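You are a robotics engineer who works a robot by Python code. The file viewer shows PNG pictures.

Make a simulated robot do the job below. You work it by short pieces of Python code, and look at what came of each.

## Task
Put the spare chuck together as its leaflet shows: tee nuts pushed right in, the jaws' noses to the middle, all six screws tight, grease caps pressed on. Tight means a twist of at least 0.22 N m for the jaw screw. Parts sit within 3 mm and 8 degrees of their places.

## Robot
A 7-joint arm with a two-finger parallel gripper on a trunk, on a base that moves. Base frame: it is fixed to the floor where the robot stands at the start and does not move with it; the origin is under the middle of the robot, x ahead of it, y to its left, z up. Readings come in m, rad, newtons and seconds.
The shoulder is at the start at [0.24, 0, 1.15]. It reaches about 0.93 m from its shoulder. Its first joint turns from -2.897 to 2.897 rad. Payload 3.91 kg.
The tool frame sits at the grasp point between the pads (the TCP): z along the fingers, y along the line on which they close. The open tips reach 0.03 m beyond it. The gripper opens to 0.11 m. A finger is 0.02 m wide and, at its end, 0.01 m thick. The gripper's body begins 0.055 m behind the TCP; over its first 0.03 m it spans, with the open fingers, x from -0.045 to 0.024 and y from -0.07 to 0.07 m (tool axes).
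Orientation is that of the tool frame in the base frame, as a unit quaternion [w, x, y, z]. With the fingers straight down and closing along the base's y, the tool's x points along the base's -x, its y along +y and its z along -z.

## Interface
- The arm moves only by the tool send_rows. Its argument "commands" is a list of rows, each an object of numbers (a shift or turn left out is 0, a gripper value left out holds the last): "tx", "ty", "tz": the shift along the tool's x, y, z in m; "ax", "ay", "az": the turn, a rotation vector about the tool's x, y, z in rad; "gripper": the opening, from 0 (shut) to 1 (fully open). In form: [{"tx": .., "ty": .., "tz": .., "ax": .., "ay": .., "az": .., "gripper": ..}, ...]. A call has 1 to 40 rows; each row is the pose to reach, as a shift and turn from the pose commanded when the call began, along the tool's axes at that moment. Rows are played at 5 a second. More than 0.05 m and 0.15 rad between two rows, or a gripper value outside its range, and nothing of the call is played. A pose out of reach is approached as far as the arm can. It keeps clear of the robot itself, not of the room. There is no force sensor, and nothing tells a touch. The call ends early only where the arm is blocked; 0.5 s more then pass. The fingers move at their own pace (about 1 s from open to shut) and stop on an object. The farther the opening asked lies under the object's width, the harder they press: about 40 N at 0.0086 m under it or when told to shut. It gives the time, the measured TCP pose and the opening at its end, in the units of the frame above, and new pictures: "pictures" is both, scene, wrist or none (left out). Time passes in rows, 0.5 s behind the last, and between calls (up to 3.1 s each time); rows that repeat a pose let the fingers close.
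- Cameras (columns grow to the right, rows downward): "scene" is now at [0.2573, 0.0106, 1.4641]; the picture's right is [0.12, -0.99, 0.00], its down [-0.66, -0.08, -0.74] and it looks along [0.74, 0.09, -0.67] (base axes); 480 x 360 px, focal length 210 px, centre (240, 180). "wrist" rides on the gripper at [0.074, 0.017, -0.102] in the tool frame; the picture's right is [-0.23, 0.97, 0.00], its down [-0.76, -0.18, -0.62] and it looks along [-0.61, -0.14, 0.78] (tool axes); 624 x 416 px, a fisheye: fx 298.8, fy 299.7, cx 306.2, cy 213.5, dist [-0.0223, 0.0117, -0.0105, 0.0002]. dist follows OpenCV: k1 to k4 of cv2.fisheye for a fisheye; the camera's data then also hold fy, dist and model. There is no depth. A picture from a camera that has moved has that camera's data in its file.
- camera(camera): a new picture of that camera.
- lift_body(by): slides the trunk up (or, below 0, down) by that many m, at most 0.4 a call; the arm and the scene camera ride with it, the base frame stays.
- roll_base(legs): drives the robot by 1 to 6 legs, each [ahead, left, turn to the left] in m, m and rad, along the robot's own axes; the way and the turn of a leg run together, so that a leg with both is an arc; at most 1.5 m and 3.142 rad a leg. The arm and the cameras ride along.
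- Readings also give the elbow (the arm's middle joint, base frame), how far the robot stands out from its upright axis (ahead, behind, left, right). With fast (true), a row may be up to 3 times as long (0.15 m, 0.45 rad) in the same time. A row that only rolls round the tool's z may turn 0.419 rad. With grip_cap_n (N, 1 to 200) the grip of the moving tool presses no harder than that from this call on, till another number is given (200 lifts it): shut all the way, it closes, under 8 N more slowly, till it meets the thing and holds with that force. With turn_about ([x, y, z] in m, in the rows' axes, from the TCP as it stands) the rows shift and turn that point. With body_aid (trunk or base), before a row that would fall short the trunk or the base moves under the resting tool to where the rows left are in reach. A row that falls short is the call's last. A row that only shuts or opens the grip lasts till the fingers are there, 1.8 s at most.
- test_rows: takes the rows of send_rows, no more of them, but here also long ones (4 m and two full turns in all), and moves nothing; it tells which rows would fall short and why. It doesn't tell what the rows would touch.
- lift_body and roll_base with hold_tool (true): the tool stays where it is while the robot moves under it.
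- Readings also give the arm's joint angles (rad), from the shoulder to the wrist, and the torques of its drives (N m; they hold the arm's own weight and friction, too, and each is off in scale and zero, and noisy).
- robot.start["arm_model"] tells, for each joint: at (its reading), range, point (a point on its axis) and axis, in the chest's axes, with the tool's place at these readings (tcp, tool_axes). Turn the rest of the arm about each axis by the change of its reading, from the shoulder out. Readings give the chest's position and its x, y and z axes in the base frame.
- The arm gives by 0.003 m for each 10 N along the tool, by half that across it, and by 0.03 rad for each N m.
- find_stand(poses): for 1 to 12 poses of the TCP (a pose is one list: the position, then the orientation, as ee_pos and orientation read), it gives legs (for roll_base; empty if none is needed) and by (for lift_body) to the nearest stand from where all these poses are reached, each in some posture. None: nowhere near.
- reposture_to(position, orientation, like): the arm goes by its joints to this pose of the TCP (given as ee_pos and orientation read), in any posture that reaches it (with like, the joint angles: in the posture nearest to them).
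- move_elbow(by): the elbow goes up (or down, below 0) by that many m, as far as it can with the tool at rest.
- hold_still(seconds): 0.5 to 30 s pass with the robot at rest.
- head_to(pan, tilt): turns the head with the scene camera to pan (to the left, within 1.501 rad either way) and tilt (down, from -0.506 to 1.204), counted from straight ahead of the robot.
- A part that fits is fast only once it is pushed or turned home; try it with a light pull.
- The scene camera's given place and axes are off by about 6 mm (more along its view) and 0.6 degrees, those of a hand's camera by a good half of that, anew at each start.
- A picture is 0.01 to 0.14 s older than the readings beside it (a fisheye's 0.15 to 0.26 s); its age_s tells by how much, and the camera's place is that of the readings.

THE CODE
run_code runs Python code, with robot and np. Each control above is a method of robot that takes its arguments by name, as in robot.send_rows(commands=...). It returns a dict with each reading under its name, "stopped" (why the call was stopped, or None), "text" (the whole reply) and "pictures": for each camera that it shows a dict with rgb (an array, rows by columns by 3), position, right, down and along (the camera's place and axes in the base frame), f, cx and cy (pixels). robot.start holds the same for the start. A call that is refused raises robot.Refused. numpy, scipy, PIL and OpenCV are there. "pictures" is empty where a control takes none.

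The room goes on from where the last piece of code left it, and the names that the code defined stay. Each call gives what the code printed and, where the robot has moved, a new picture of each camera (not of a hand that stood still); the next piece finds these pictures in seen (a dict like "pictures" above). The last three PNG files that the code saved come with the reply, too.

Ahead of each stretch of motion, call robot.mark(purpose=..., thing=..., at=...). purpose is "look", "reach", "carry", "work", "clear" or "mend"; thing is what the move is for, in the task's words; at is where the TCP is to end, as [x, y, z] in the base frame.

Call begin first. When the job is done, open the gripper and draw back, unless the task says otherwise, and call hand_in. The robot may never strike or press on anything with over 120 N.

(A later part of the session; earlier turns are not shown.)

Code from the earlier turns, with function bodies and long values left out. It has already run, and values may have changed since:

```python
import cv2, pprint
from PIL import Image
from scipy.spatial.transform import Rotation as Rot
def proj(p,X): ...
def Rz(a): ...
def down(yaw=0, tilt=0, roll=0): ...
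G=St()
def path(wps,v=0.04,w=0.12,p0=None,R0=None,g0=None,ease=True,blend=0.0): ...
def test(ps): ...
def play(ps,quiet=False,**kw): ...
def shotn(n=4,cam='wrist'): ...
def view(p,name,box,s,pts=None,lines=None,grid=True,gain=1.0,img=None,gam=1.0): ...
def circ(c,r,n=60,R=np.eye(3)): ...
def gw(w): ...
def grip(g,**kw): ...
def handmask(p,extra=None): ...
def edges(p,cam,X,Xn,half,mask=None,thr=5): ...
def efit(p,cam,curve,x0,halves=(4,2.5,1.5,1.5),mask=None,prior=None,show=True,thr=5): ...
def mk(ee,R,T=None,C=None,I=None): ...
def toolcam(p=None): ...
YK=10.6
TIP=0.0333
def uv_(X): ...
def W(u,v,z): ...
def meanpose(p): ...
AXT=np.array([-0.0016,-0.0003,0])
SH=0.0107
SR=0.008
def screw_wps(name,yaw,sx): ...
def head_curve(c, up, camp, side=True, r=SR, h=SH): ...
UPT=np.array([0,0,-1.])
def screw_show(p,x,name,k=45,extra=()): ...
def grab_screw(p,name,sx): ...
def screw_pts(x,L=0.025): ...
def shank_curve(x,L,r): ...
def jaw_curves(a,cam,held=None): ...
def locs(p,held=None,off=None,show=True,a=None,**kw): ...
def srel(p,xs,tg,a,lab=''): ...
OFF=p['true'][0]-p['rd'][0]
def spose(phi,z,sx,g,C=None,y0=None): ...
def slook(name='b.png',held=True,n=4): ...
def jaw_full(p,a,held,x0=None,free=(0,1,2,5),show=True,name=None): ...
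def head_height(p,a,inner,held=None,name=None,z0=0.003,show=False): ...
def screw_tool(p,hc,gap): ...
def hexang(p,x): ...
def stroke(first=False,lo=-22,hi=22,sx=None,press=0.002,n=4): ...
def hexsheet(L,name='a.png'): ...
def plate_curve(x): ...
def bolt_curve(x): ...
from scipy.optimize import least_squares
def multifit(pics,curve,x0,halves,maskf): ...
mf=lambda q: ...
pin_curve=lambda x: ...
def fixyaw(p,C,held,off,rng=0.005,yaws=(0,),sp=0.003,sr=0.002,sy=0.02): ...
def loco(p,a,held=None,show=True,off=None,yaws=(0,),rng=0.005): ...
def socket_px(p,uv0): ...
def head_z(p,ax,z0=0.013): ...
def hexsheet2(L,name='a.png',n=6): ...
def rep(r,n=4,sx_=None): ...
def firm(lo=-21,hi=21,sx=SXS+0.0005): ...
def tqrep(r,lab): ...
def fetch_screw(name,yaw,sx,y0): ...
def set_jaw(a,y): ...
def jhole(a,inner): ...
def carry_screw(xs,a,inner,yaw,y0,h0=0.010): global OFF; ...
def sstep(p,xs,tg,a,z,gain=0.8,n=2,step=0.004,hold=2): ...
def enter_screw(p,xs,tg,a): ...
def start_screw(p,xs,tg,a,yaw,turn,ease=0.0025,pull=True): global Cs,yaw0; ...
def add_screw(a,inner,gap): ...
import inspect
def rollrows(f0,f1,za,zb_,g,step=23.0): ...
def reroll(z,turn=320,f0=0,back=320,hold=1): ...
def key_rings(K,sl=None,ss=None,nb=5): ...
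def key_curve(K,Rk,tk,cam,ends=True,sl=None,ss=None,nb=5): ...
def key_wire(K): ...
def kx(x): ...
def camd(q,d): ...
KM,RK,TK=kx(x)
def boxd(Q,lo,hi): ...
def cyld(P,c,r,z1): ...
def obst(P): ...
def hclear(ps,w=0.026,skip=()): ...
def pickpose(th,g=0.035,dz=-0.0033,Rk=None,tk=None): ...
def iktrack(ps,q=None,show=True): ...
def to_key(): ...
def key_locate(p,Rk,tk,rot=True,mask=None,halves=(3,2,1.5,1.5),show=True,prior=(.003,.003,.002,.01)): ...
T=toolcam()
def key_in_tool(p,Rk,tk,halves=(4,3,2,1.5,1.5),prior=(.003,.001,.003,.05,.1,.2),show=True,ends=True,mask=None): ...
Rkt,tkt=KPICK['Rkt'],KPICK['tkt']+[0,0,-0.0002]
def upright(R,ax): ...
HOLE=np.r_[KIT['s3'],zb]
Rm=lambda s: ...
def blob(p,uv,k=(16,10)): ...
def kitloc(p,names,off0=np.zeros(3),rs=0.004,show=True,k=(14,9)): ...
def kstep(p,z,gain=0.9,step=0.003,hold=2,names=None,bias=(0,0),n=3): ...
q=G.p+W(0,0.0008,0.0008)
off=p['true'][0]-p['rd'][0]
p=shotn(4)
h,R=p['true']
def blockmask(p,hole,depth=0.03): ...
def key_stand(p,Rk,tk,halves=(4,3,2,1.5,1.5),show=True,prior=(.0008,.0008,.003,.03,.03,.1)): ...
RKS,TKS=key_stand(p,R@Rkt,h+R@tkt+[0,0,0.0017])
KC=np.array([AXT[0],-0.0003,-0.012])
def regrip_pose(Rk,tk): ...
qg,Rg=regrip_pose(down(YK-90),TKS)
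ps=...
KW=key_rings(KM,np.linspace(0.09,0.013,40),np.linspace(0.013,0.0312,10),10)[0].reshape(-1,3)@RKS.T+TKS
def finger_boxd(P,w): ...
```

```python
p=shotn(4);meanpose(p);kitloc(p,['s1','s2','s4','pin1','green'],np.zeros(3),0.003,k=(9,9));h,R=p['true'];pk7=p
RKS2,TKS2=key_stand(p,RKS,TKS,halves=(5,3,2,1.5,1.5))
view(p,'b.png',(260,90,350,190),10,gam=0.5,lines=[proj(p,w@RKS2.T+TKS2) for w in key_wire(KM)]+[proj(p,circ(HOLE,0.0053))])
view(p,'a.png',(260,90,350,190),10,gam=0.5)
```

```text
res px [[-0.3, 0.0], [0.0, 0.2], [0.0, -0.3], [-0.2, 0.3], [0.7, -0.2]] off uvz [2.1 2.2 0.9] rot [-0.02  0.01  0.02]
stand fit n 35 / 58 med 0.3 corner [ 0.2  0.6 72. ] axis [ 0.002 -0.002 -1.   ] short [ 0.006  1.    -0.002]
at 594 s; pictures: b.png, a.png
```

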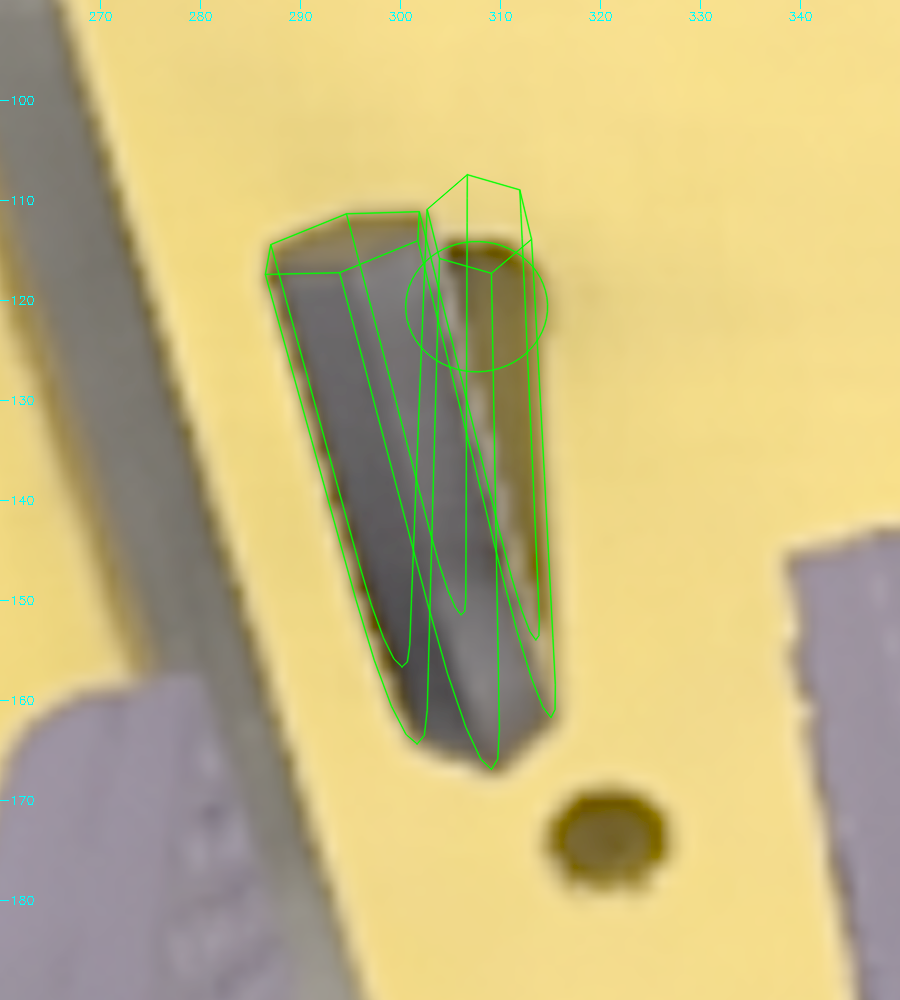

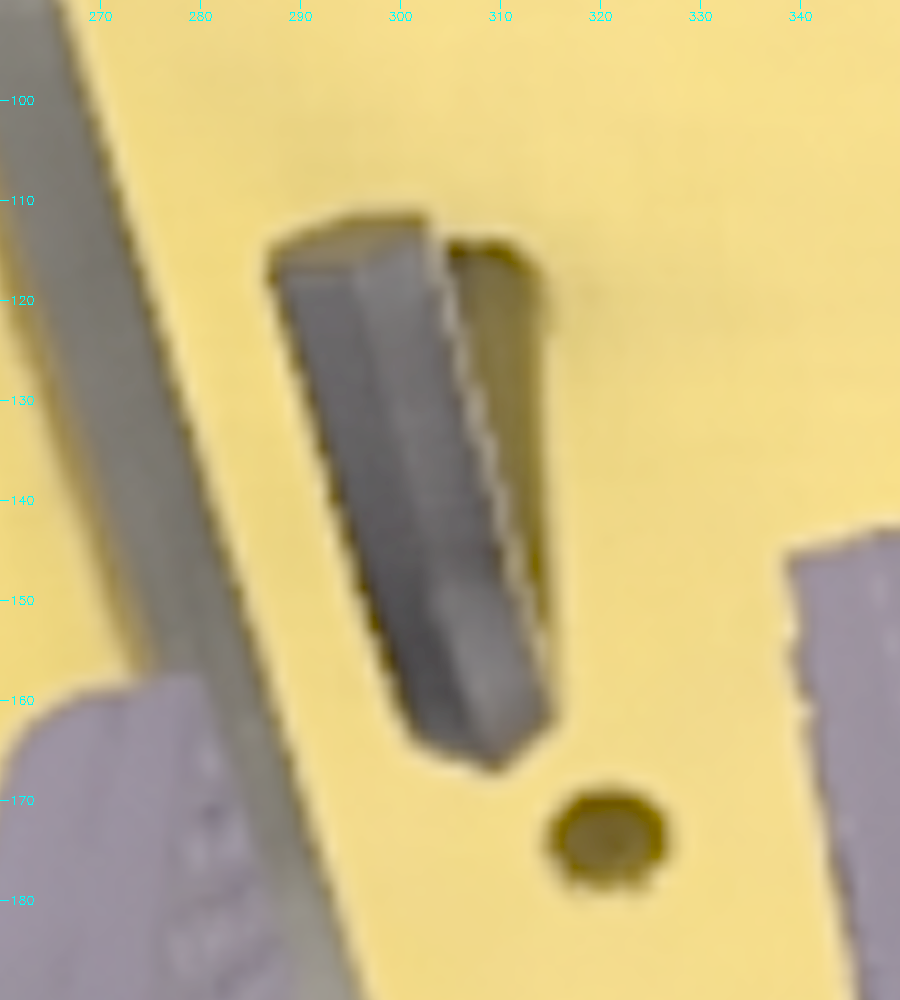

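```python
TKS=(TKS+TKS2)/2;print('corner in tool',np.round(R.T@(TKS-h)*1e3,1),'axis',(R.T@RKS2[:,2]).round(3))
d=TKS-(h+R@KC);q=G.p+d;off=h-p['rd'][0]
r=play(path([(q+[0,0,0.012],None,gw(0.02),0.013),(q,None,gw(0.018),0.006)],ease=False)+[(q,G.R,gw(0.018))]*2)
p=shotn(4);meanpose(p);kitloc(p,['s1','s2','s4','pin1'],off,0.003,k=(10,10));h,R=p['true'];pk8=p
print('corner in tool',np.round(R.T@(TKS-h)*1e3,1),'axis',(R.T@RKS2[:,2]).round(3))
view(p,'b.png',(240,80,380,250),6,gam=0.5,lines=[proj(p,w@RKS2.T+TKS) for w in key_wire(KM)]+[proj(p,circ(HOLE,0.0053))])
```

```text
corner in tool [-5.3 -3.2 39.5] axis [-0.003  0.002  1.   ]
t 596.3 hand [0.7178 0.3386 0.9284] hand-cmd mm [0.  0.7 0.4] read-cmd [ 0.5 -0.5  0.8] rot deg [ 0.03  0.07 -0.34] w 0.0177 stop None
  q [0.15, 1.634, -1.689, 1.218, 1.67, -1.482, 2.642] tq [0.57, 23.43, 10.01, -0.96, -0.23, 0.01, 0.05] chest z 1.1453
res px [[-0.1, -0.2], [5.5, 0.6], [-0.1, -0.3], [-0.2, 0.1]] off uvz [2.5 2.  0.2] rot [-0.02  0.01  0.08]
corner in tool [ -0.7  -0.3 -12.4] axis [-0.003  0.003  1.   ]
at 596 s; pictures: scene, wrist, b.png
```

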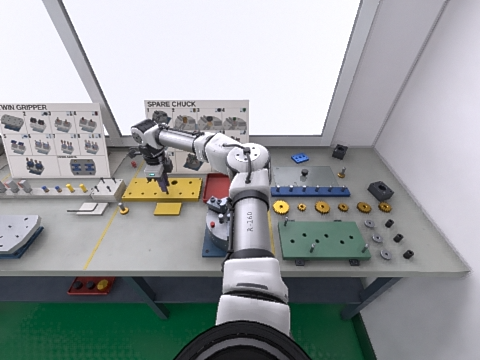

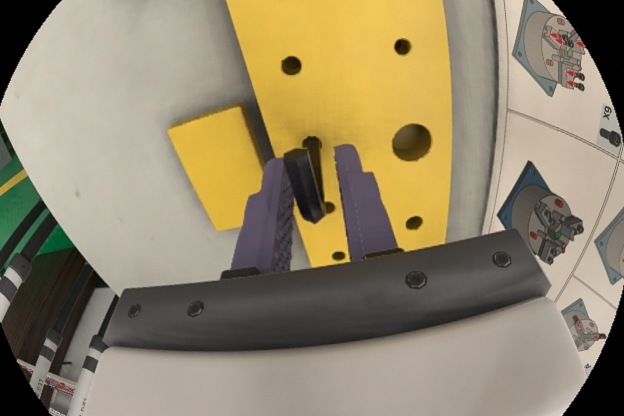

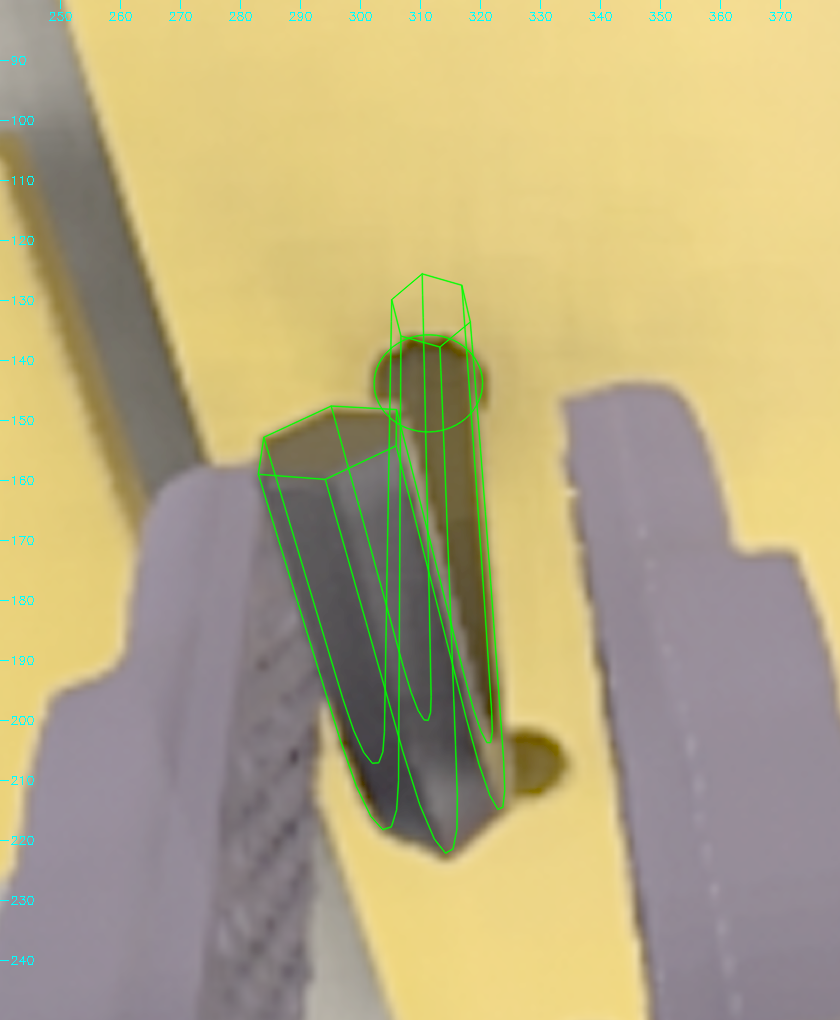

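```python
q=G.p+G.R@np.array([0.0010,0,0])
r=play([(q,G.R,gw(0.014)),(q,G.R,0.0)],quiet=True);r=grip(0.0)
off=h-p['rd'][0];p=shotn(4);meanpose(p);kitloc(p,['s1','s4','pin1','green'],off,0.003,k=(10,10));h,R=p['true'];pk9=p
print('corner in tool',np.round(R.T@(TKS-h)*1e3,1),'axis',(R.T@RKS2[:,2]).round(3))
RQ,TQ=np.eye(3),R.T@(TKS-h)
view(p,'b.png',(240,80,380,250),6,gam=0.5,lines=[proj(T,w@RQ.T+TQ) for w in key_wire(KM)]+[proj(p,circ(HOLE,0.0053))])
```

```text
t 597.4 hand [0.7175 0.34   0.9279] hand-cmd mm [-0.   1.  -0.1] read-cmd [-1.1  0.   1.4] rot deg [-0.05 -0.03 -0.22] w 0.0074 stop None
  q [0.145, 1.63, -1.7, 1.215, 1.67, -1.471, 2.642] tq [0.19, 22.56, 9.75, -0.94, -0.02, 0.09, 0.06] chest z 1.1511
res px [[-3.6, -5.8], [-0.0, 0.0], [0.0, 0.0], [0.6, 0.3]] off uvz [2.2 2.1 0.9] rot [ 0.07 -0.13 -0.3 ]
corner in tool [ -2.1   0.1 -12.2] axis [-0.002 -0.001  1.   ]
at 597 s; pictures: scene, wrist, b.png
```

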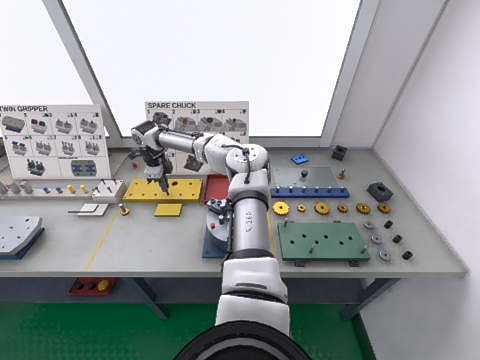

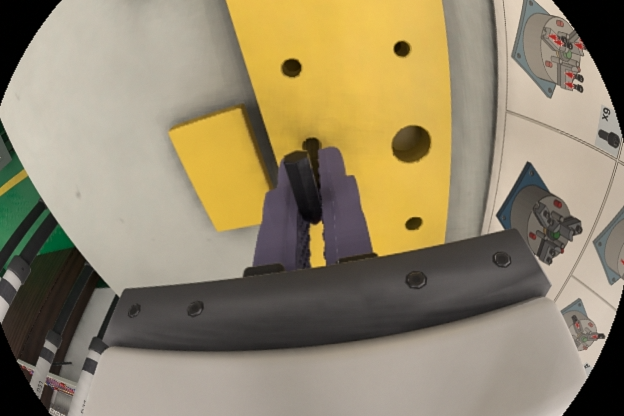

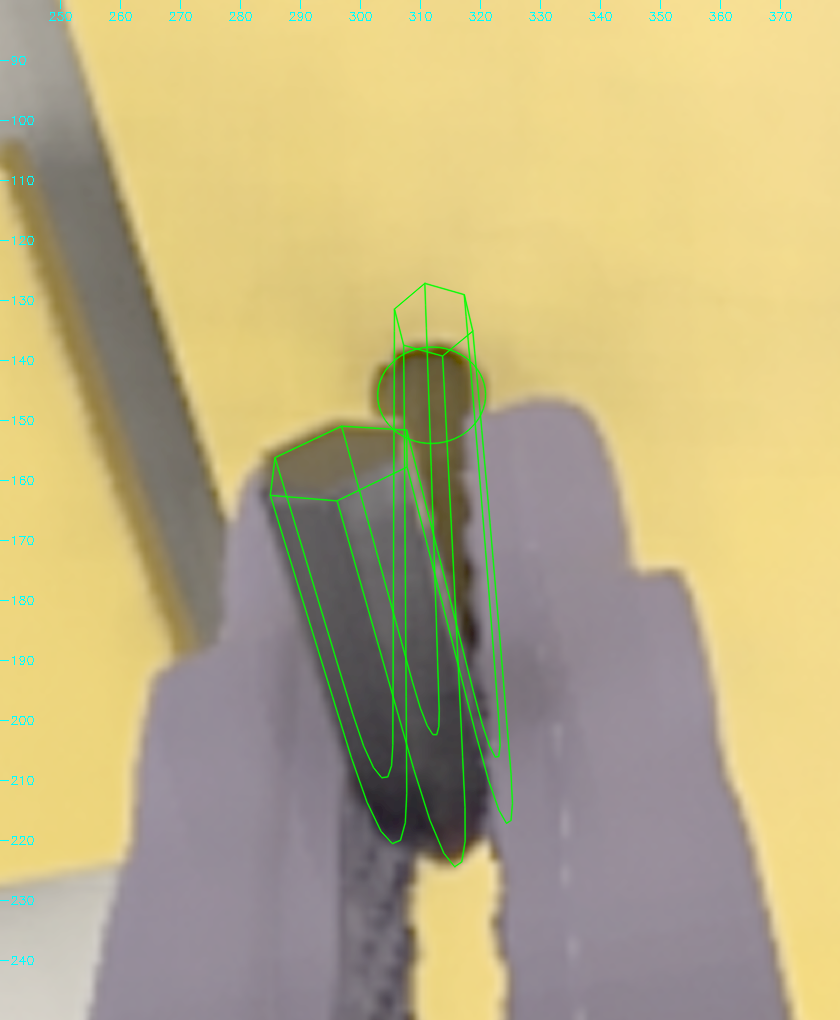

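```python
KGRIP=dict(q=G.p.copy(),R=G.R.copy(),h=h.copy())
SC={(300,True):0.0,(300,False):0.0034,(60,False):0.0003,(60,True):0.0036,(180,False):0.0003,(180,True):0.0036}
def stop_(k): return jhole(*k)+[0,0,SH+SC[k]]
def rectify(p,cam,c,k=36,half=0.009):
    s=np.linspace(-half,half,2*k+1);X,Y=np.meshgrid(s,-s);uv=proj(cam,np.stack([X+c[0],Y+c[1],0*X+c[2]],-1)).astype(np.float32)
    return cv2.remap(p['rgb'],uv[...,0],uv[...,1],cv2.INTER_CUBIC)
since={(300,True):215,(300,False):228,(60,False):243,(60,True):252,(180,False):262,(180,True):269}
rows=[]
for k in SC:
    c=stop_(k);L=[]
    for q in G.pics[since[k]:]:
        if q['cam']!='wrist' or 'true' not in q: continue
        cam=mk(*q['true']);uv=proj(cam,c);d=c-cam['position'];D=np.linalg.norm(d)
        if 20<uv[0]<600 and 15<uv[1]<240 and np.hypot(uv[0]-306,uv[1]-213)<290 and -d[2]/D>0.7:
            hm=handmask(q);ring=proj(cam,circ(c,0.004,8)).round().astype(int)
            if hm[ring[:,1],ring[:,0]].sum()==0: L.append((D/(-d[2]/D),q['id']))
    L=sorted(L)[:9];print(k,[(round(a_,3),b_) for a_,b_ in L])
    ims=[cv2.resize(np.clip((rectify(G.pics[i],mk(*G.pics[i]['true']),c)/255.)**0.6*330,0,255).astype(np.uint8),None,fx=2,fy=2,interpolation=cv2.INTER_CUBIC) for _,i in L]
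    for im,(_,i) in zip(ims,L): cv2.putText(im,str(i),(2,12),0,0.4,(0,255,0),1)
    rows.append(np.hstack(ims+[np.zeros((146,146,3),np.uint8)]*(9-len(ims))))
Image.fromarray(np.vstack(rows)).save('a.png')
```

```text
(300, True) [(np.float64(0.144), 250), (np.float64(0.16), 246), (np.float64(0.173), 221), (np.float64(0.175), 220), (np.float64(0.177), 251), (np.float64(0.202), 259), (np.float64(0.204), 258), (np.float64(0.209), 257), (np.float64(0.211), 256)]
(300, False) [(np.float64(0.168), 229), (np.float64(0.173), 228), (np.float64(0.21), 251), (np.float64(0.245), 259), (np.float64(0.246), 258), (np.float64(0.247), 255), (np.float64(0.248), 256), (np.float64(0.248), 257), (np.float64(0.248), 254)]
(60, False) [(np.float64(0.215), 246), (np.float64(0.248), 261)]
(60, True) [(np.float64(0.19), 260), (np.float64(0.231), 261)]
(180, False) [(np.float64(0.151), 268), (np.float64(0.153), 269), (np.float64(0.155), 267), (np.float64(0.162), 266), (np.float64(0.167), 265), (np.float64(0.174), 264)]
(180, True) []
at 597 s; pictures: a.png
```

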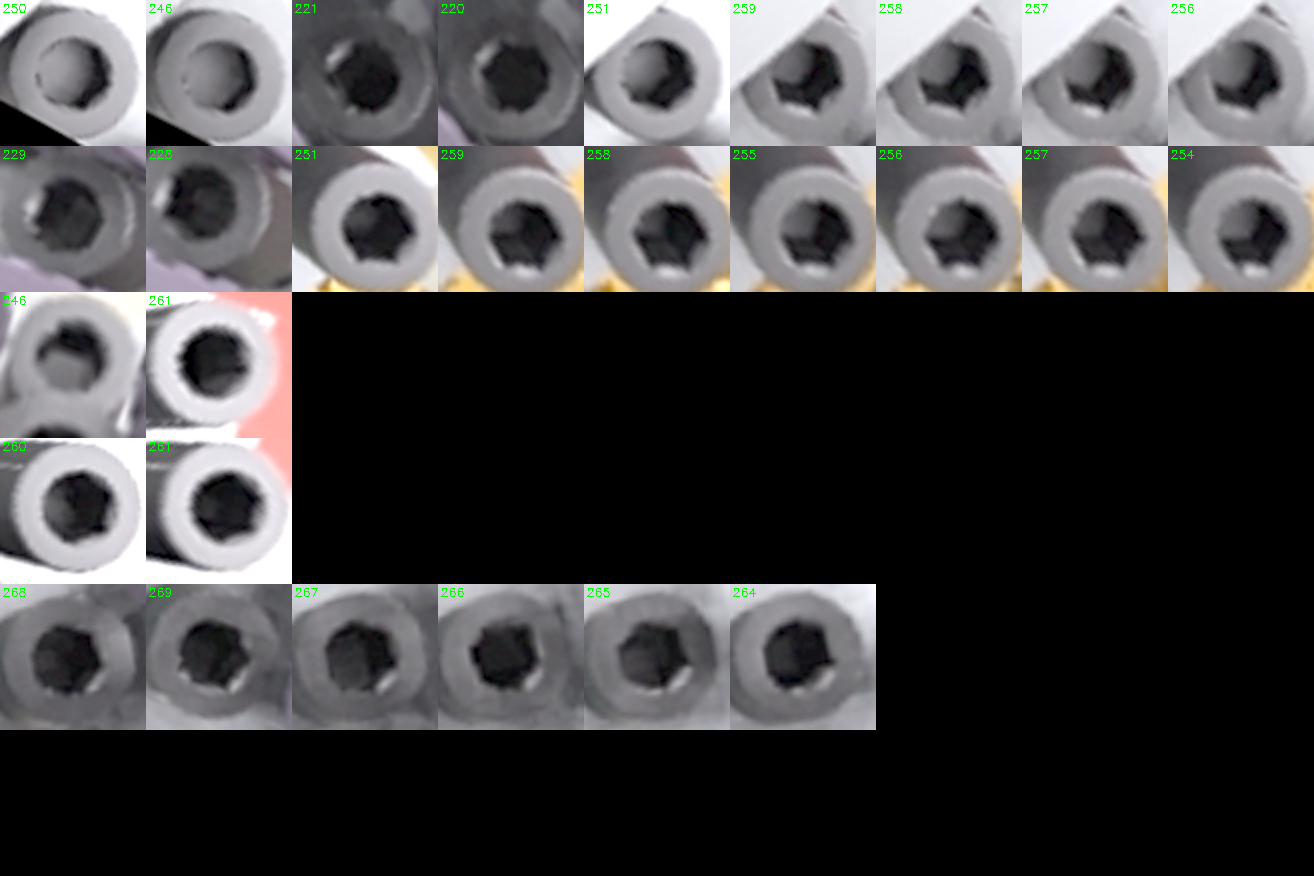

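```python
def sock(p,cam,c,rng=0.0022,AF=0.0082,ret=False):
    k=50;half=0.010;s=half/k;im=np.sqrt(rectify(p,cam,c,k,half).astype(np.float32).mean(2))*16
    gx=cv2.Sobel(im,cv2.CV_32F,1,0)/8;gy=-cv2.Sobel(im,cv2.CV_32F,0,1)/8
    D=np.arange(-rng,rng+1e-9,0.0002);DX,DY=[a_.ravel() for a_ in np.meshgrid(D,D)];best_=[]
    for an in np.arange(0,60,2.):
        nn=np.radians(an+30+60*np.arange(6));N=np.repeat(np.c_[np.cos(nn),np.sin(nn)],5,0);tt=np.tile(np.linspace(-0.9,0.9,5),6)*AF/2/np.sqrt(3)
        P=N*AF/2+np.c_[-N[:,1],N[:,0]]*tt[:,None]
        U=((P[None,:,0]+DX[:,None])/s+k).astype(np.float32);V=(k-(P[None,:,1]+DY[:,None])/s).astype(np.float32)
        g=cv2.remap(gx,U,V,cv2.INTER_LINEAR)*N[:,0]+cv2.remap(gy,U,V,cv2.INTER_LINEAR)*N[:,1];sc=(np.sign(g)*np.sqrt(np.abs(g))).mean(1);j=sc.argmax();best_.append((sc[j],an,DX[j],DY[j]))
    B=np.array(best_);j=B[:,0].argmax();cx,cy=B[j,2:]
    th=np.radians(np.arange(0,360,5.));m=0
    for r_ in (0.0040,0.0043,0.0046):
        v=cv2.remap(im,((cx+r_*np.cos(th))/s+k).astype(np.float32)[None],(k-(cy+r_*np.sin(th))/s).astype(np.float32)[None],cv2.INTER_LINEAR)[0];m=m-(v*np.exp(6j*th)).mean()
    z=(B[:,0]*np.exp(6j*np.radians(B[:,1]))).mean()
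    return dict(an=np.degrees(np.angle(m))/6%60,mag=abs(m)/3,an2=np.degrees(np.angle(z))/6%60,d=np.array([cx,cy]),sc=B[j,0])
for k,ids in {(300,True):[250,246,221,220,251,259,258,257],(300,False):[229,251,259,258,255,256,257,254],(60,False):[243,246,261,260],(60,True):[260,261,251],(180,False):[268,269,267,266,265,264],(180,True):[269]}.items():
    print(k)
    for i in ids:
        q=G.pics[i];o=sock(q,mk(*q['true']),stop_(k));print('   ',i,'an',round(o['an'],1),round(o['an2'],1),'mag',round(o['mag'],1),'d',np.round(o['d']*1e3,1),'sc',round(o['sc'],2))
```

```text
(300, True)
    250 an 47.5 49.1 mag 3.7 d [-0.2  0. ] sc 3.14
    246 an 48.1 50.7 mag 4.2 d [-0.2 -0.4] sc 2.93
    221 an 52.2 54.2 mag 4.5 d [ 0.  -0.6] sc 2.86
    220 an 50.5 47.9 mag 4.5 d [ 0.6 -0.6] sc 3.05
    251 an 42.9 43.8 mag 4.2 d [0. 0.] sc 3.76
    259 an 45.2 44.3 mag 8.1 d [0.2 0. ] sc 3.91
    258 an 44.5 44.8 mag 7.8 d [0.2 0. ] sc 3.72
    257 an 47.4 45.5 mag 7.2 d [0. 0.] sc 3.52
(300, False)
    229 an 2.8 0.4 mag 3.5 d [-0.6  0.2] sc 3.15
    251 an 59.1 56.3 mag 6.8 d [ 1.6 -1.2] sc 4.21
    259 an 56.8 55.3 mag 7.6 d [ 1.8 -2. ] sc 3.78
    258 an 58.7 56.9 mag 9.1 d [ 1.6 -2. ] sc 3.79
    255 an 55.8 55.3 mag 5.7 d [ 1.6 -1.6] sc 3.5
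    256 an 0.2 57.9 mag 7.9 d [ 1.6 -2. ] sc 3.65
    257 an 57.1 55.6 mag 7.2 d [ 1.6 -2. ] sc 3.62
    254 an 56.9 56.5 mag 4.5 d [ 1.6 -1.8] sc 3.34
(60, False)
    243 an 0.0 0.0 mag 0.0 d [-2.2 -2.2] sc 0.0
    246 an 49.6 53.5 mag 3.2 d [0.  0.8] sc 3.27
    261 an 46.1 42.1 mag 3.2 d [-0.6  0.2] sc 4.4
    260 an 46.7 45.6 mag 7.5 d [-0.8  0.2] sc 4.55
(60, True)
    260 an 18.5 17.7 mag 8.0 d [0.6 0.4] sc 4.54
    261 an 18.6 14.6 mag 6.3 d [0.8 0.4] sc 4.43
    251 an 13.8 29.0 mag 1.3 d [0.6 0.8] sc 2.82
(180, False)
    268 an 45.0 44.0 mag 4.7 d [-0.8 -0.4] sc 3.48
    269 an 49.5 45.8 mag 5.3 d [-0.6  0.4] sc 3.52
    267 an 45.9 45.0 mag 6.7 d [-0.8  0. ] sc 3.37
    266 an 49.4 45.8 mag 5.0 d [-0.8  0.4] sc 3.43
    265 an 49.7 50.4 mag 6.5 d [-0.6  0.2] sc 3.27
    264 an 51.7 50.1 mag 5.5 d [-0.6  0.2] sc 3.64
(180, True)
    269 an 38.4 26.1 mag 1.5 d [0.2 0. ] sc 3.36
at 597 s; pictures: none, as the robot has not moved
```

```python
HEX={(300,True):46.,(300,False):57.5,(60,False):47.,(60,True):17.5,(180,False):47.5,(180,True):None}
robot.mark(purpose='carry',thing='hex key',at=(stop_((60,False))+[0,0,0.078]).tolist())
q=G.p.copy()
r=play([(q+[0,0,dz],G.R,0.0) for dz in (0.005,0.014,0.026,0.040,0.050,0.050)])
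p=shotn(5);meanpose(p);pk10=p
def keycv(R_,t_):
    LL,LS=KM['LL'],KM['LS'];T=toolcam()
    A=key_curve(KM,R_,t_,T,False,sl=[],ss=np.linspace(0.014,LS-0.002,7),nb=4);n=len(A[0])//2
    uvA=proj(T,A[0]);left=np.r_[uvA[:n,0]<uvA[n:,0],uvA[:n,0]>=uvA[n:,0]]
    B=key_curve(KM,R_,t_,T,False,sl=np.linspace(LL-0.002,LL-0.016,6),ss=[],nb=0)
    V,C,_=key_rings(KM,[LL],[LS],0);V=V@R_.T+t_;E=[]
    for j,ks in((0,(5,0,1)),(1,(5,4,3,0,1,2))):
        for k in ks:
            a_,b_=V[j,k],V[j,(k+1)%6];E+=[(j,k,a_+(b_-a_)*f,a_+(b_-a_)*(f+.1)) for f in(0.3,0.7)]
    return A,left,B,E
A,left,B,E=keycv(RQ,TQ)
im=view(p,None,(270,115,340,235),9,gam=0.5,pts=np.vstack([proj(T,A[0][left]),proj(T,B[0])]))
for j,k,a_,_ in E:
    u,v=proj(T,a_);cv2.putText(im,str(k),(int((u-270)*9)-4,int((v-115)*9)+4),0,0.4,(255,0,0),1)
Image.fromarray(np.hstack([im,view(p,None,(270,115,340,235),9,gam=0.5)])).save('a.png')
```

```text
t 598.9 hand [0.7182 0.341  0.9781] hand-cmd mm [0.6 2.  0.1] read-cmd [-0.6  1.8 -0. ] rot deg [-0.    0.   -0.37] w 0.0074 stop None
  q [0.145, 1.681, -1.641, 1.206, 1.698, -1.546, 2.639] tq [0.22, 23.71, 10.23, -1.7, -0.14, 0.0, 0.0] chest z 1.151
at 599 s; pictures: scene, wrist, a.png
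```

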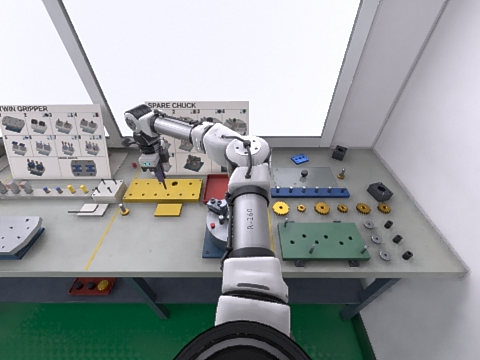

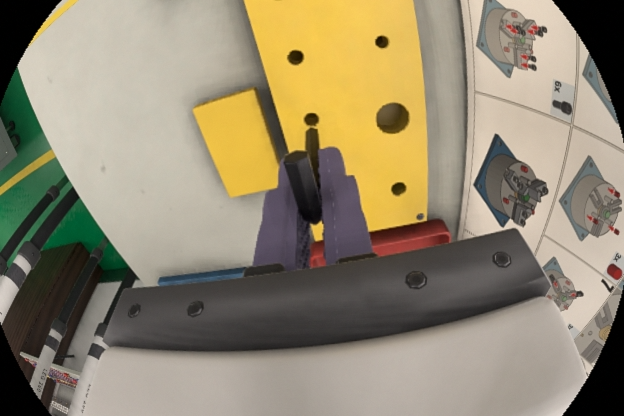

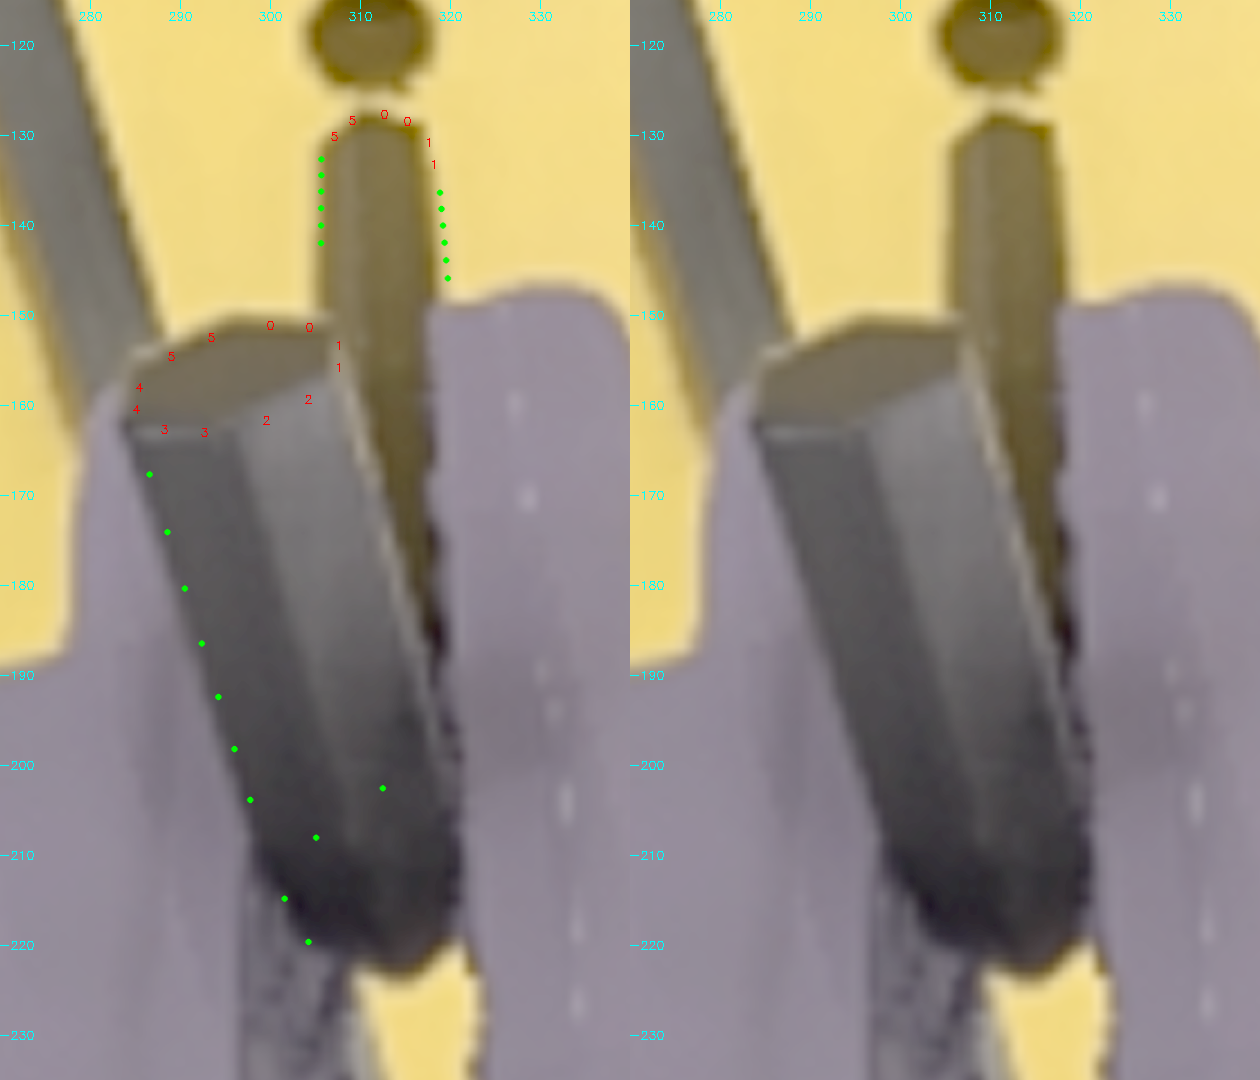

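```python
def keyfeat(R_,t_,tipok=True):
    A,left,B,E=keycv(R_,t_);n=len(A[0])//2;isarm=np.r_[np.arange(n)>=4,np.arange(n)>=4]
    X=[A[0][left&isarm]];Xn=[A[1][left&isarm]]
    sel=[e for e in E if (e[0]==1 and e[1] in(5,0,4,3,2)) or (e[0]==0 and tipok and e[1] in (5,0))];X.append(np.array([e[2] for e in sel]));Xn.append(np.array([e[3] for e in sel]))
    m=len(B[0])//2;kb=np.tile((np.arange(m)>=(0 if tipok else 3))&(np.arange(m)<5),2);X.append(B[0][kb]);Xn.append(B[1][kb])
    V,C,Tn=key_rings(KM,[],[],40);V=V@R_.T+t_;o=R_.T@(toolcam()['position']-t_)
    j=np.argmin(np.abs(((C-o)[:,[0,2]]*np.c_[-Tn[:,2],Tn[:,0]]).sum(1)));ring=V[j]
    for k in(2,3):
        a_,b_=ring[k],ring[k+1]
        for f in((0.4,0.6,0.8) if k==2 else (0.2,0.4,0.6,0.8)): X.append([a_+(b_-a_)*f]);Xn.append([a_+(b_-a_)*(f+.1)])
    return np.vstack(X),np.vstack(Xn)
def keyfit(p,R0,t0,tipok=True,halves=(3,2,1.5),show=True,name=None,prior=(.001,.0004,.001,.005,.02,.05)):
    c=np.array([0.002,0,0.02]);T=toolcam()
    def pose(x):
        R_=R0@Rot.from_rotvec(x[3:]).as_matrix();return R_,t0+R0@c+x[:3]-R_@c
    x=np.zeros(6)
    for half in halves:
        X,Xn=keyfeat(*pose(x),tipok);tg_,n,ok=edges(p,T,X,Xn,half,None,2.5);Xl=(X-pose(x)[1])@pose(x)[0]
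        f=lambda x:np.r_[((proj(T,Xl[ok]@pose(x)[0].T+pose(x)[1])-tg_[ok])*n[ok]).sum(1)/0.5,x/np.array(prior)]
        s=least_squares(f,x,x_scale=[1e-3]*3+[2e-2]*3,loss='cauchy',f_scale=max(1,half/1.5));x=s.x
    R_,t_=pose(x);tp=t_+R_[:,2]*KM['LL']
    if show: print('key n',ok.sum(),'/',len(ok),'med',np.round(np.median(np.abs(s.fun[:-6]))*.5,2),'corner',np.round(t_*1e3,1),'rot',np.degrees(Rot.from_matrix(R_).as_rotvec()).round(1),'tip',np.round(tp*1e3,2))
    if name: view(p,name,(270,105,345,235),8,gam=0.5,pts=proj(T,keyfeat(R_,t_,tipok)[0]))
    return R_,t_
RQ,TQ=keyfit(p,np.eye(3),np.array([-0.0019,-0.0003,-0.0123]),name='a.png')
for _ in range(3): keyfit(shotn(3),RQ,TQ)
keyfit(pk9,RQ,TQ,tipok=False)
print(np.round(proj(T,TQ+RQ[:,2]*KM['LL']),1))
```

```text
key n 38 / 38 med 0.29 corner [ -1.7  -0.3 -12.5] rot [-0.1 -0.2 -0. ] tip [-1.97 -0.23 77.32]
key n 38 / 38 med 0.28 corner [ -1.7  -0.3 -12.5] rot [-0.1 -0.2 -0. ] tip [-1.94 -0.21 77.28]
key n 38 / 38 med 0.29 corner [ -1.7  -0.3 -12.5] rot [-0.1 -0.2  0. ] tip [-1.94 -0.21 77.27]
key n 38 / 38 med 0.29 corner [ -1.7  -0.3 -12.5] rot [-0.1 -0.2 -0.1] tip [-1.96 -0.22 77.32]
key n 28 / 28 med 0.25 corner [ -1.9  -0.3 -12.3] rot [-0.  -0.4 -0.3] tip [-2.54 -0.23 77.49]
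[311.7 133.3]
at 599 s; pictures: a.png
```

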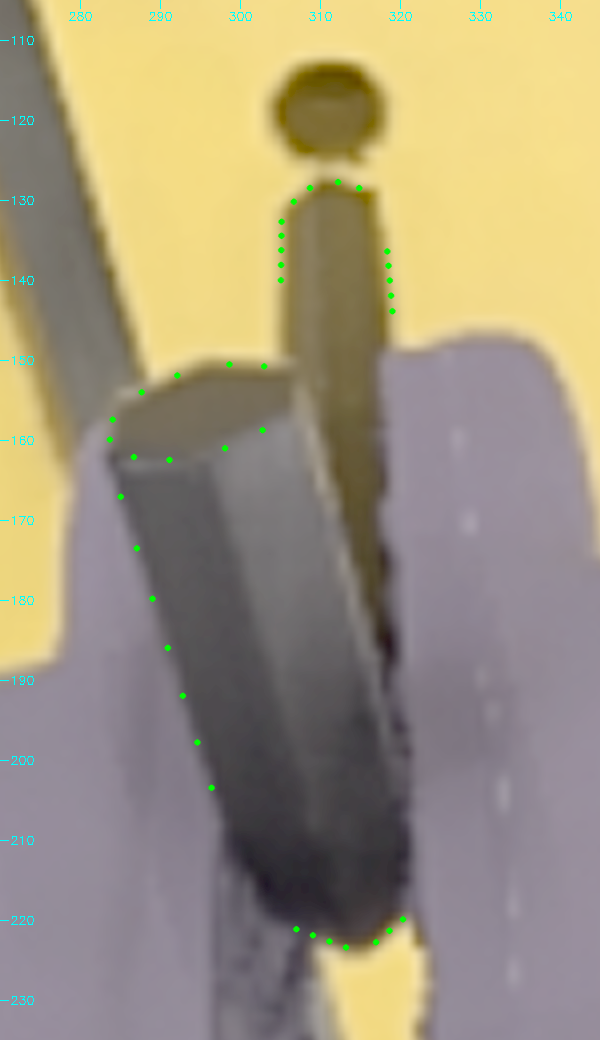

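```python
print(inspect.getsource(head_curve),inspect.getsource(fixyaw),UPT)
def ktip(): return TQ+RQ[:,2]*KM['LL']
def kheld():
    V=key_rings(KM)[0];return [V[:14].reshape(-1,3)@RQ.T+TQ,V[13:].reshape(-1,3)@RQ.T+TQ]
def kpose(C,yw,z):
    """tool pose with the key's tip over C (xy, command frame) at tip height z"""
    R=down(yw);t=ktip();q=np.r_[C[:2],0]-R@((t-AXT)*[1,1,0]);return (np.array([q[0],q[1],z+t[2]]),R,0.0)
def kpath(wps,y0,v=0.022,w=20.):
    """wps: (xy,z_tip,yaw[,v]); rows with a spline-free linear blend"""
    t=ktip();P=[np.r_[(G.p+G.R@((t-AXT)*[1,1,0]))[:2],G.p[2]-t[2],y0]]+[np.r_[w_[0][:2],w_[1],w_[2]] for w_ in wps];P=np.array(P);Tt=[0]
    for i,w_ in enumerate(wps): Tt.append(Tt[-1]+max(np.linalg.norm(P[i+1,:3]-P[i,:3])/(w_[3] if len(w_)>3 else v),abs(P[i+1,3]-P[i,3])/w,1e-3))
    n=int(np.ceil(Tt[-1]));ts=np.arange(1,n+1)/n*Tt[-1];at=lambda s:np.array([np.interp(s,Tt,P[:,j]) for j in range(4)]);out=[]
    for s in ts:
        b=min(0.5,s,Tt[-1]-s);x=np.mean([at(s+d) for d in np.linspace(-b,b,5)],0);out.append(kpose(x[:2],x[3],x[2]))
    return out
k=(60,False);yaw=167.;c=stop_(k);c0=G.p[:2];u=(c[:2]-c0)/np.linalg.norm(c[:2]-c0)
ps=kpath([(c0+u*0.03,0.95,-45,0.03),(c[:2]-u*0.07,0.992,60,0.03),(c[:2]-u*0.006,0.988,145),(c,c[2]+0.009,yaw,0.009)],-79.4)
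print(len(ps),hclear(ps,0.008),[round(min(d.min() for d in obst((q_+R_@ktip())[None]).values())*1e3) for q_,R_,_ in ps]);r=test(ps);o=iktrack(ps)
```

```text
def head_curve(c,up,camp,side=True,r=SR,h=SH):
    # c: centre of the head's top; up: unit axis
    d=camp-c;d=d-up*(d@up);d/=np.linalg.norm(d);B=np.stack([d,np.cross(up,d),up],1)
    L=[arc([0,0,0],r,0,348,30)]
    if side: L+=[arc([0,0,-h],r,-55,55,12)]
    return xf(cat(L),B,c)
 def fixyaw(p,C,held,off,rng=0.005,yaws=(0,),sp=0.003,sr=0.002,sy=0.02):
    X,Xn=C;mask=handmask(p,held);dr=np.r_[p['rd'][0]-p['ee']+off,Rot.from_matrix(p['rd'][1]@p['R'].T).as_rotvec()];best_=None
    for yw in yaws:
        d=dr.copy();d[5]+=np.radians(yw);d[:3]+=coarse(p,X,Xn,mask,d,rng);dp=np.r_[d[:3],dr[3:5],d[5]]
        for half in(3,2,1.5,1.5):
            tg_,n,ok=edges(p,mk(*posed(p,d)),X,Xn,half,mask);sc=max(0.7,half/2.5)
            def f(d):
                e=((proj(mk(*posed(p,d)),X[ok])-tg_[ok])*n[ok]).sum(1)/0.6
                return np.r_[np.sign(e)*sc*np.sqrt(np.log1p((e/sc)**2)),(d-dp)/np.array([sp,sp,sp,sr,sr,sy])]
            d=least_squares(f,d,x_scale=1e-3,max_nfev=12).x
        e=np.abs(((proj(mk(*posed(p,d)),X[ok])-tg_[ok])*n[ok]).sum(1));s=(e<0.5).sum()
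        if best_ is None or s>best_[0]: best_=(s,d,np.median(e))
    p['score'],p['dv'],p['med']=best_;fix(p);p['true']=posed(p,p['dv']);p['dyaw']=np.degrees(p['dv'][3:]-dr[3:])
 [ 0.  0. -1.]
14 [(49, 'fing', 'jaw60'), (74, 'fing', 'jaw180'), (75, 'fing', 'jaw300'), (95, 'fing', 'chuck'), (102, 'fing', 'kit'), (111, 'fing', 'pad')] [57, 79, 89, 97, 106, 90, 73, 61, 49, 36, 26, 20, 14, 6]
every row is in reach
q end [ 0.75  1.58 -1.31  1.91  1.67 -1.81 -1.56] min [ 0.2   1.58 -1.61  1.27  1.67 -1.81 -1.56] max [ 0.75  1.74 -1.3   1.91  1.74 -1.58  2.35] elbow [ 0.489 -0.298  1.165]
at 599 s; pictures: scene, wrist
```

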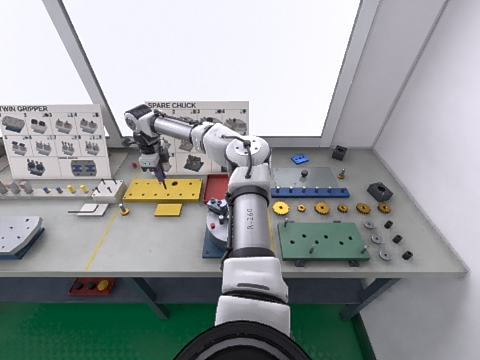

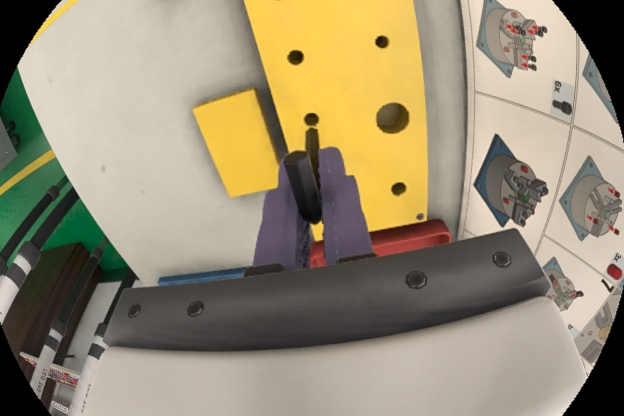

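```python
def kmeas(k,off=None,n=3,rng=0.005,yaws=(0,),name=None,head=True):
    global OFF
    p=shotn(n);off=-G.R@AXT*[1,1,0] if off is None else off
    loco(p,None,kheld(),off=off,rng=rng,yaws=yaws,show=False);h,R=p['true'];OFF=h-p['rd'][0];c=stop_(k);tp=h+R@ktip()
    e=tp-c;p['em']=e.copy();s=''
    if head:
        m=handmask(p,kheld());x=efit(p,p,lambda x:head_curve(c+np.r_[x,0],np.array([0,0,1.]),p['position']),np.zeros(2),halves=(2.5,1.5,1.5),mask=m,prior=[.001,.001],show=False,thr=3);e=e-np.r_[x,0];s='head-model '+str(np.round(x*1e3,1));p['hd']=x
    p['e']=e;p['yaw']=np.degrees(np.arctan2(-R[1,0],-R[0,0]))
    print('tip-socket tool x,y',np.round((R.T@e)[:2]*1e3,2),'height',round(e[2]*1e3,1),s,'yaw',round(p['yaw'],1),'score',p['score'],'med',round(p['med'],2),'read lag',np.round((G.last['ee_pos']-G.p)*1e3,1),'tq',G.last['joint torques'])
    if name:
        cc=c+np.r_[p.get('hd',np.zeros(2)),0];V=key_rings(KM,[KM['LL']],[],0)[0][0]@RQ.T+TQ
        view(p,name,(280,100,345,165),14,gam=0.5,lines=[proj(p,circ(cc,SR)),proj(p,circ(cc,0.0047)),proj(T,np.vstack([V,V[:1]]))])
    return p
r=play(ps+[ps[-1]]*2,fast=True,quiet=True);print(r['joint angles'],r['stopped'])
p=kmeas(k,rng=0.007,yaws=(0,-2),name='a.png')
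keyfit(p,RQ,TQ,name='b.png')
```

```text
[0.777, 1.684, -1.375, 1.913, 1.744, -1.716, -1.562] None
tip-socket tool x,y [ 2.2  -1.15] height 8.9 head-model [-0.2  0.2] yaw 166.6 score 248 med 0.32 read lag [-2.6 -0.7  2.2] tq [0.66, 17.19, 10.71, -1.35, -0.21, -0.04, 0.06]
key n 38 / 38 med 0.34 corner [ -1.3  -0.3 -13. ] rot [-0.2  0.2 -0.1] tip [-1.04 -0.02 76.79]
at 602 s; pictures: scene, wrist, a.png, b.png
```

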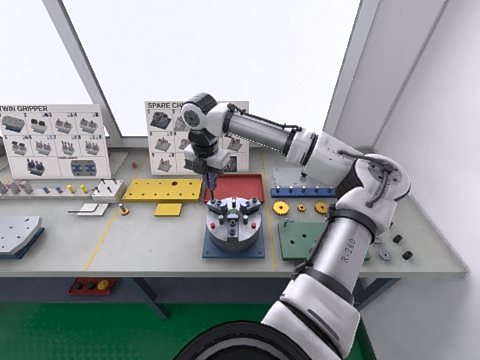

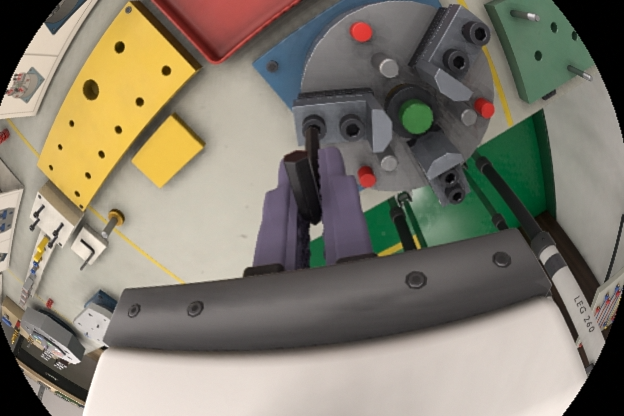

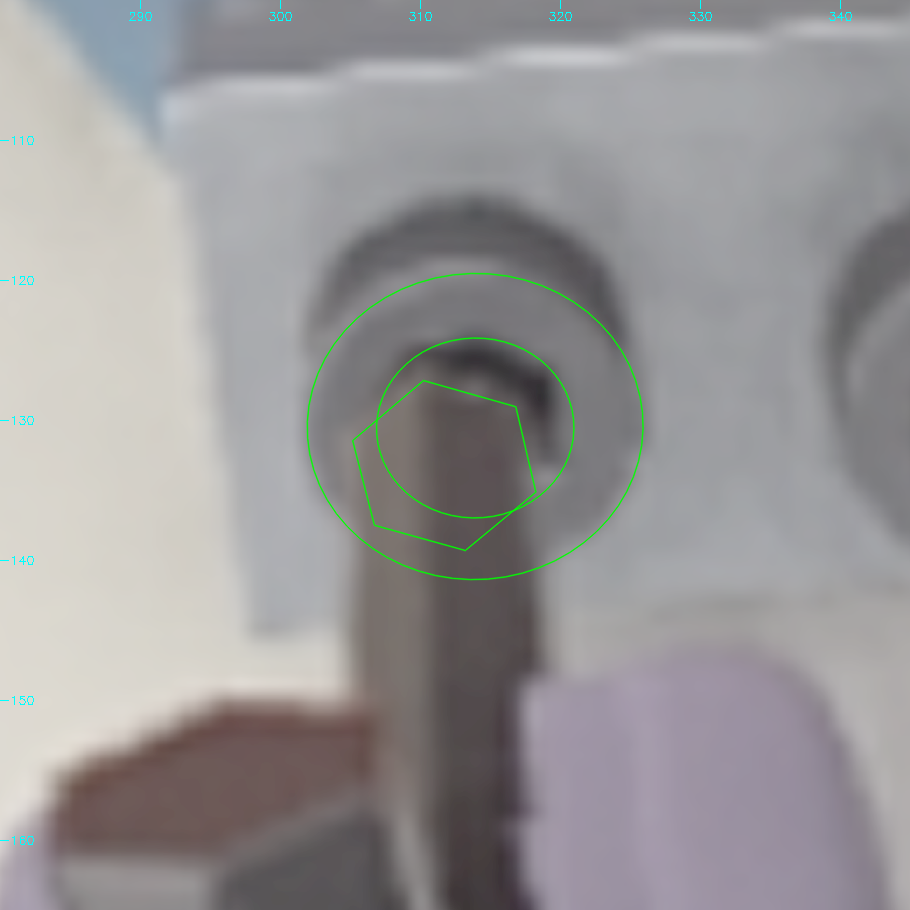

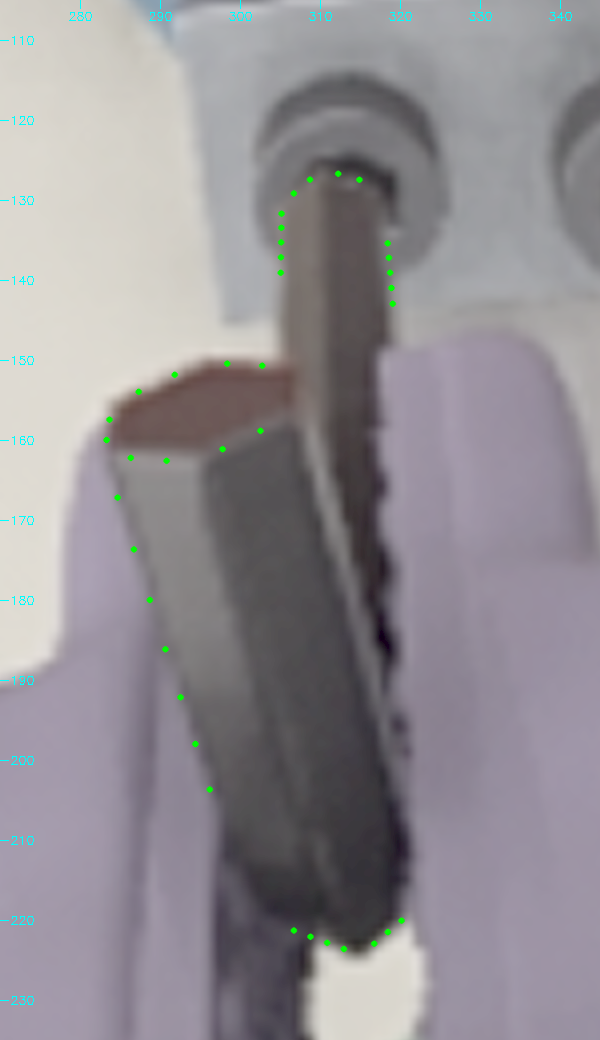

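```python
TQ=TQ+[0.0002,0,0]
def kmove(p,k,z,gain=0.85,step=0.0035,hold=2,name=None,head=True,dyaw=0):
    e=p['e'];d=np.r_[-gain*e[:2],z-e[2]];n=max(1,int(np.ceil(abs(d[2])/step)));p0=G.p.copy();R1=Rz(dyaw)@G.R
    play([(p0+np.r_[d[:2],d[2]*min(1,(i+1)/n)],R1,0.0) for i in range(n+hold)],quiet=True)
    return kmeas(k,off=OFF,name=name,head=head,rng=0.003)
p=kmove(p,k,0.002,name='a.png')
```

```text
tip-socket tool x,y [0.83 0.37] height 2.2 head-model [-0.3  0.3] yaw 166.7 score 240 med 0.31 read lag [-1.1 -0.3  0.7] tq [0.67, 17.32, 10.23, -1.2, -0.13, -0.04, 0.09]
at 603 s; pictures: scene, wrist, a.png
```

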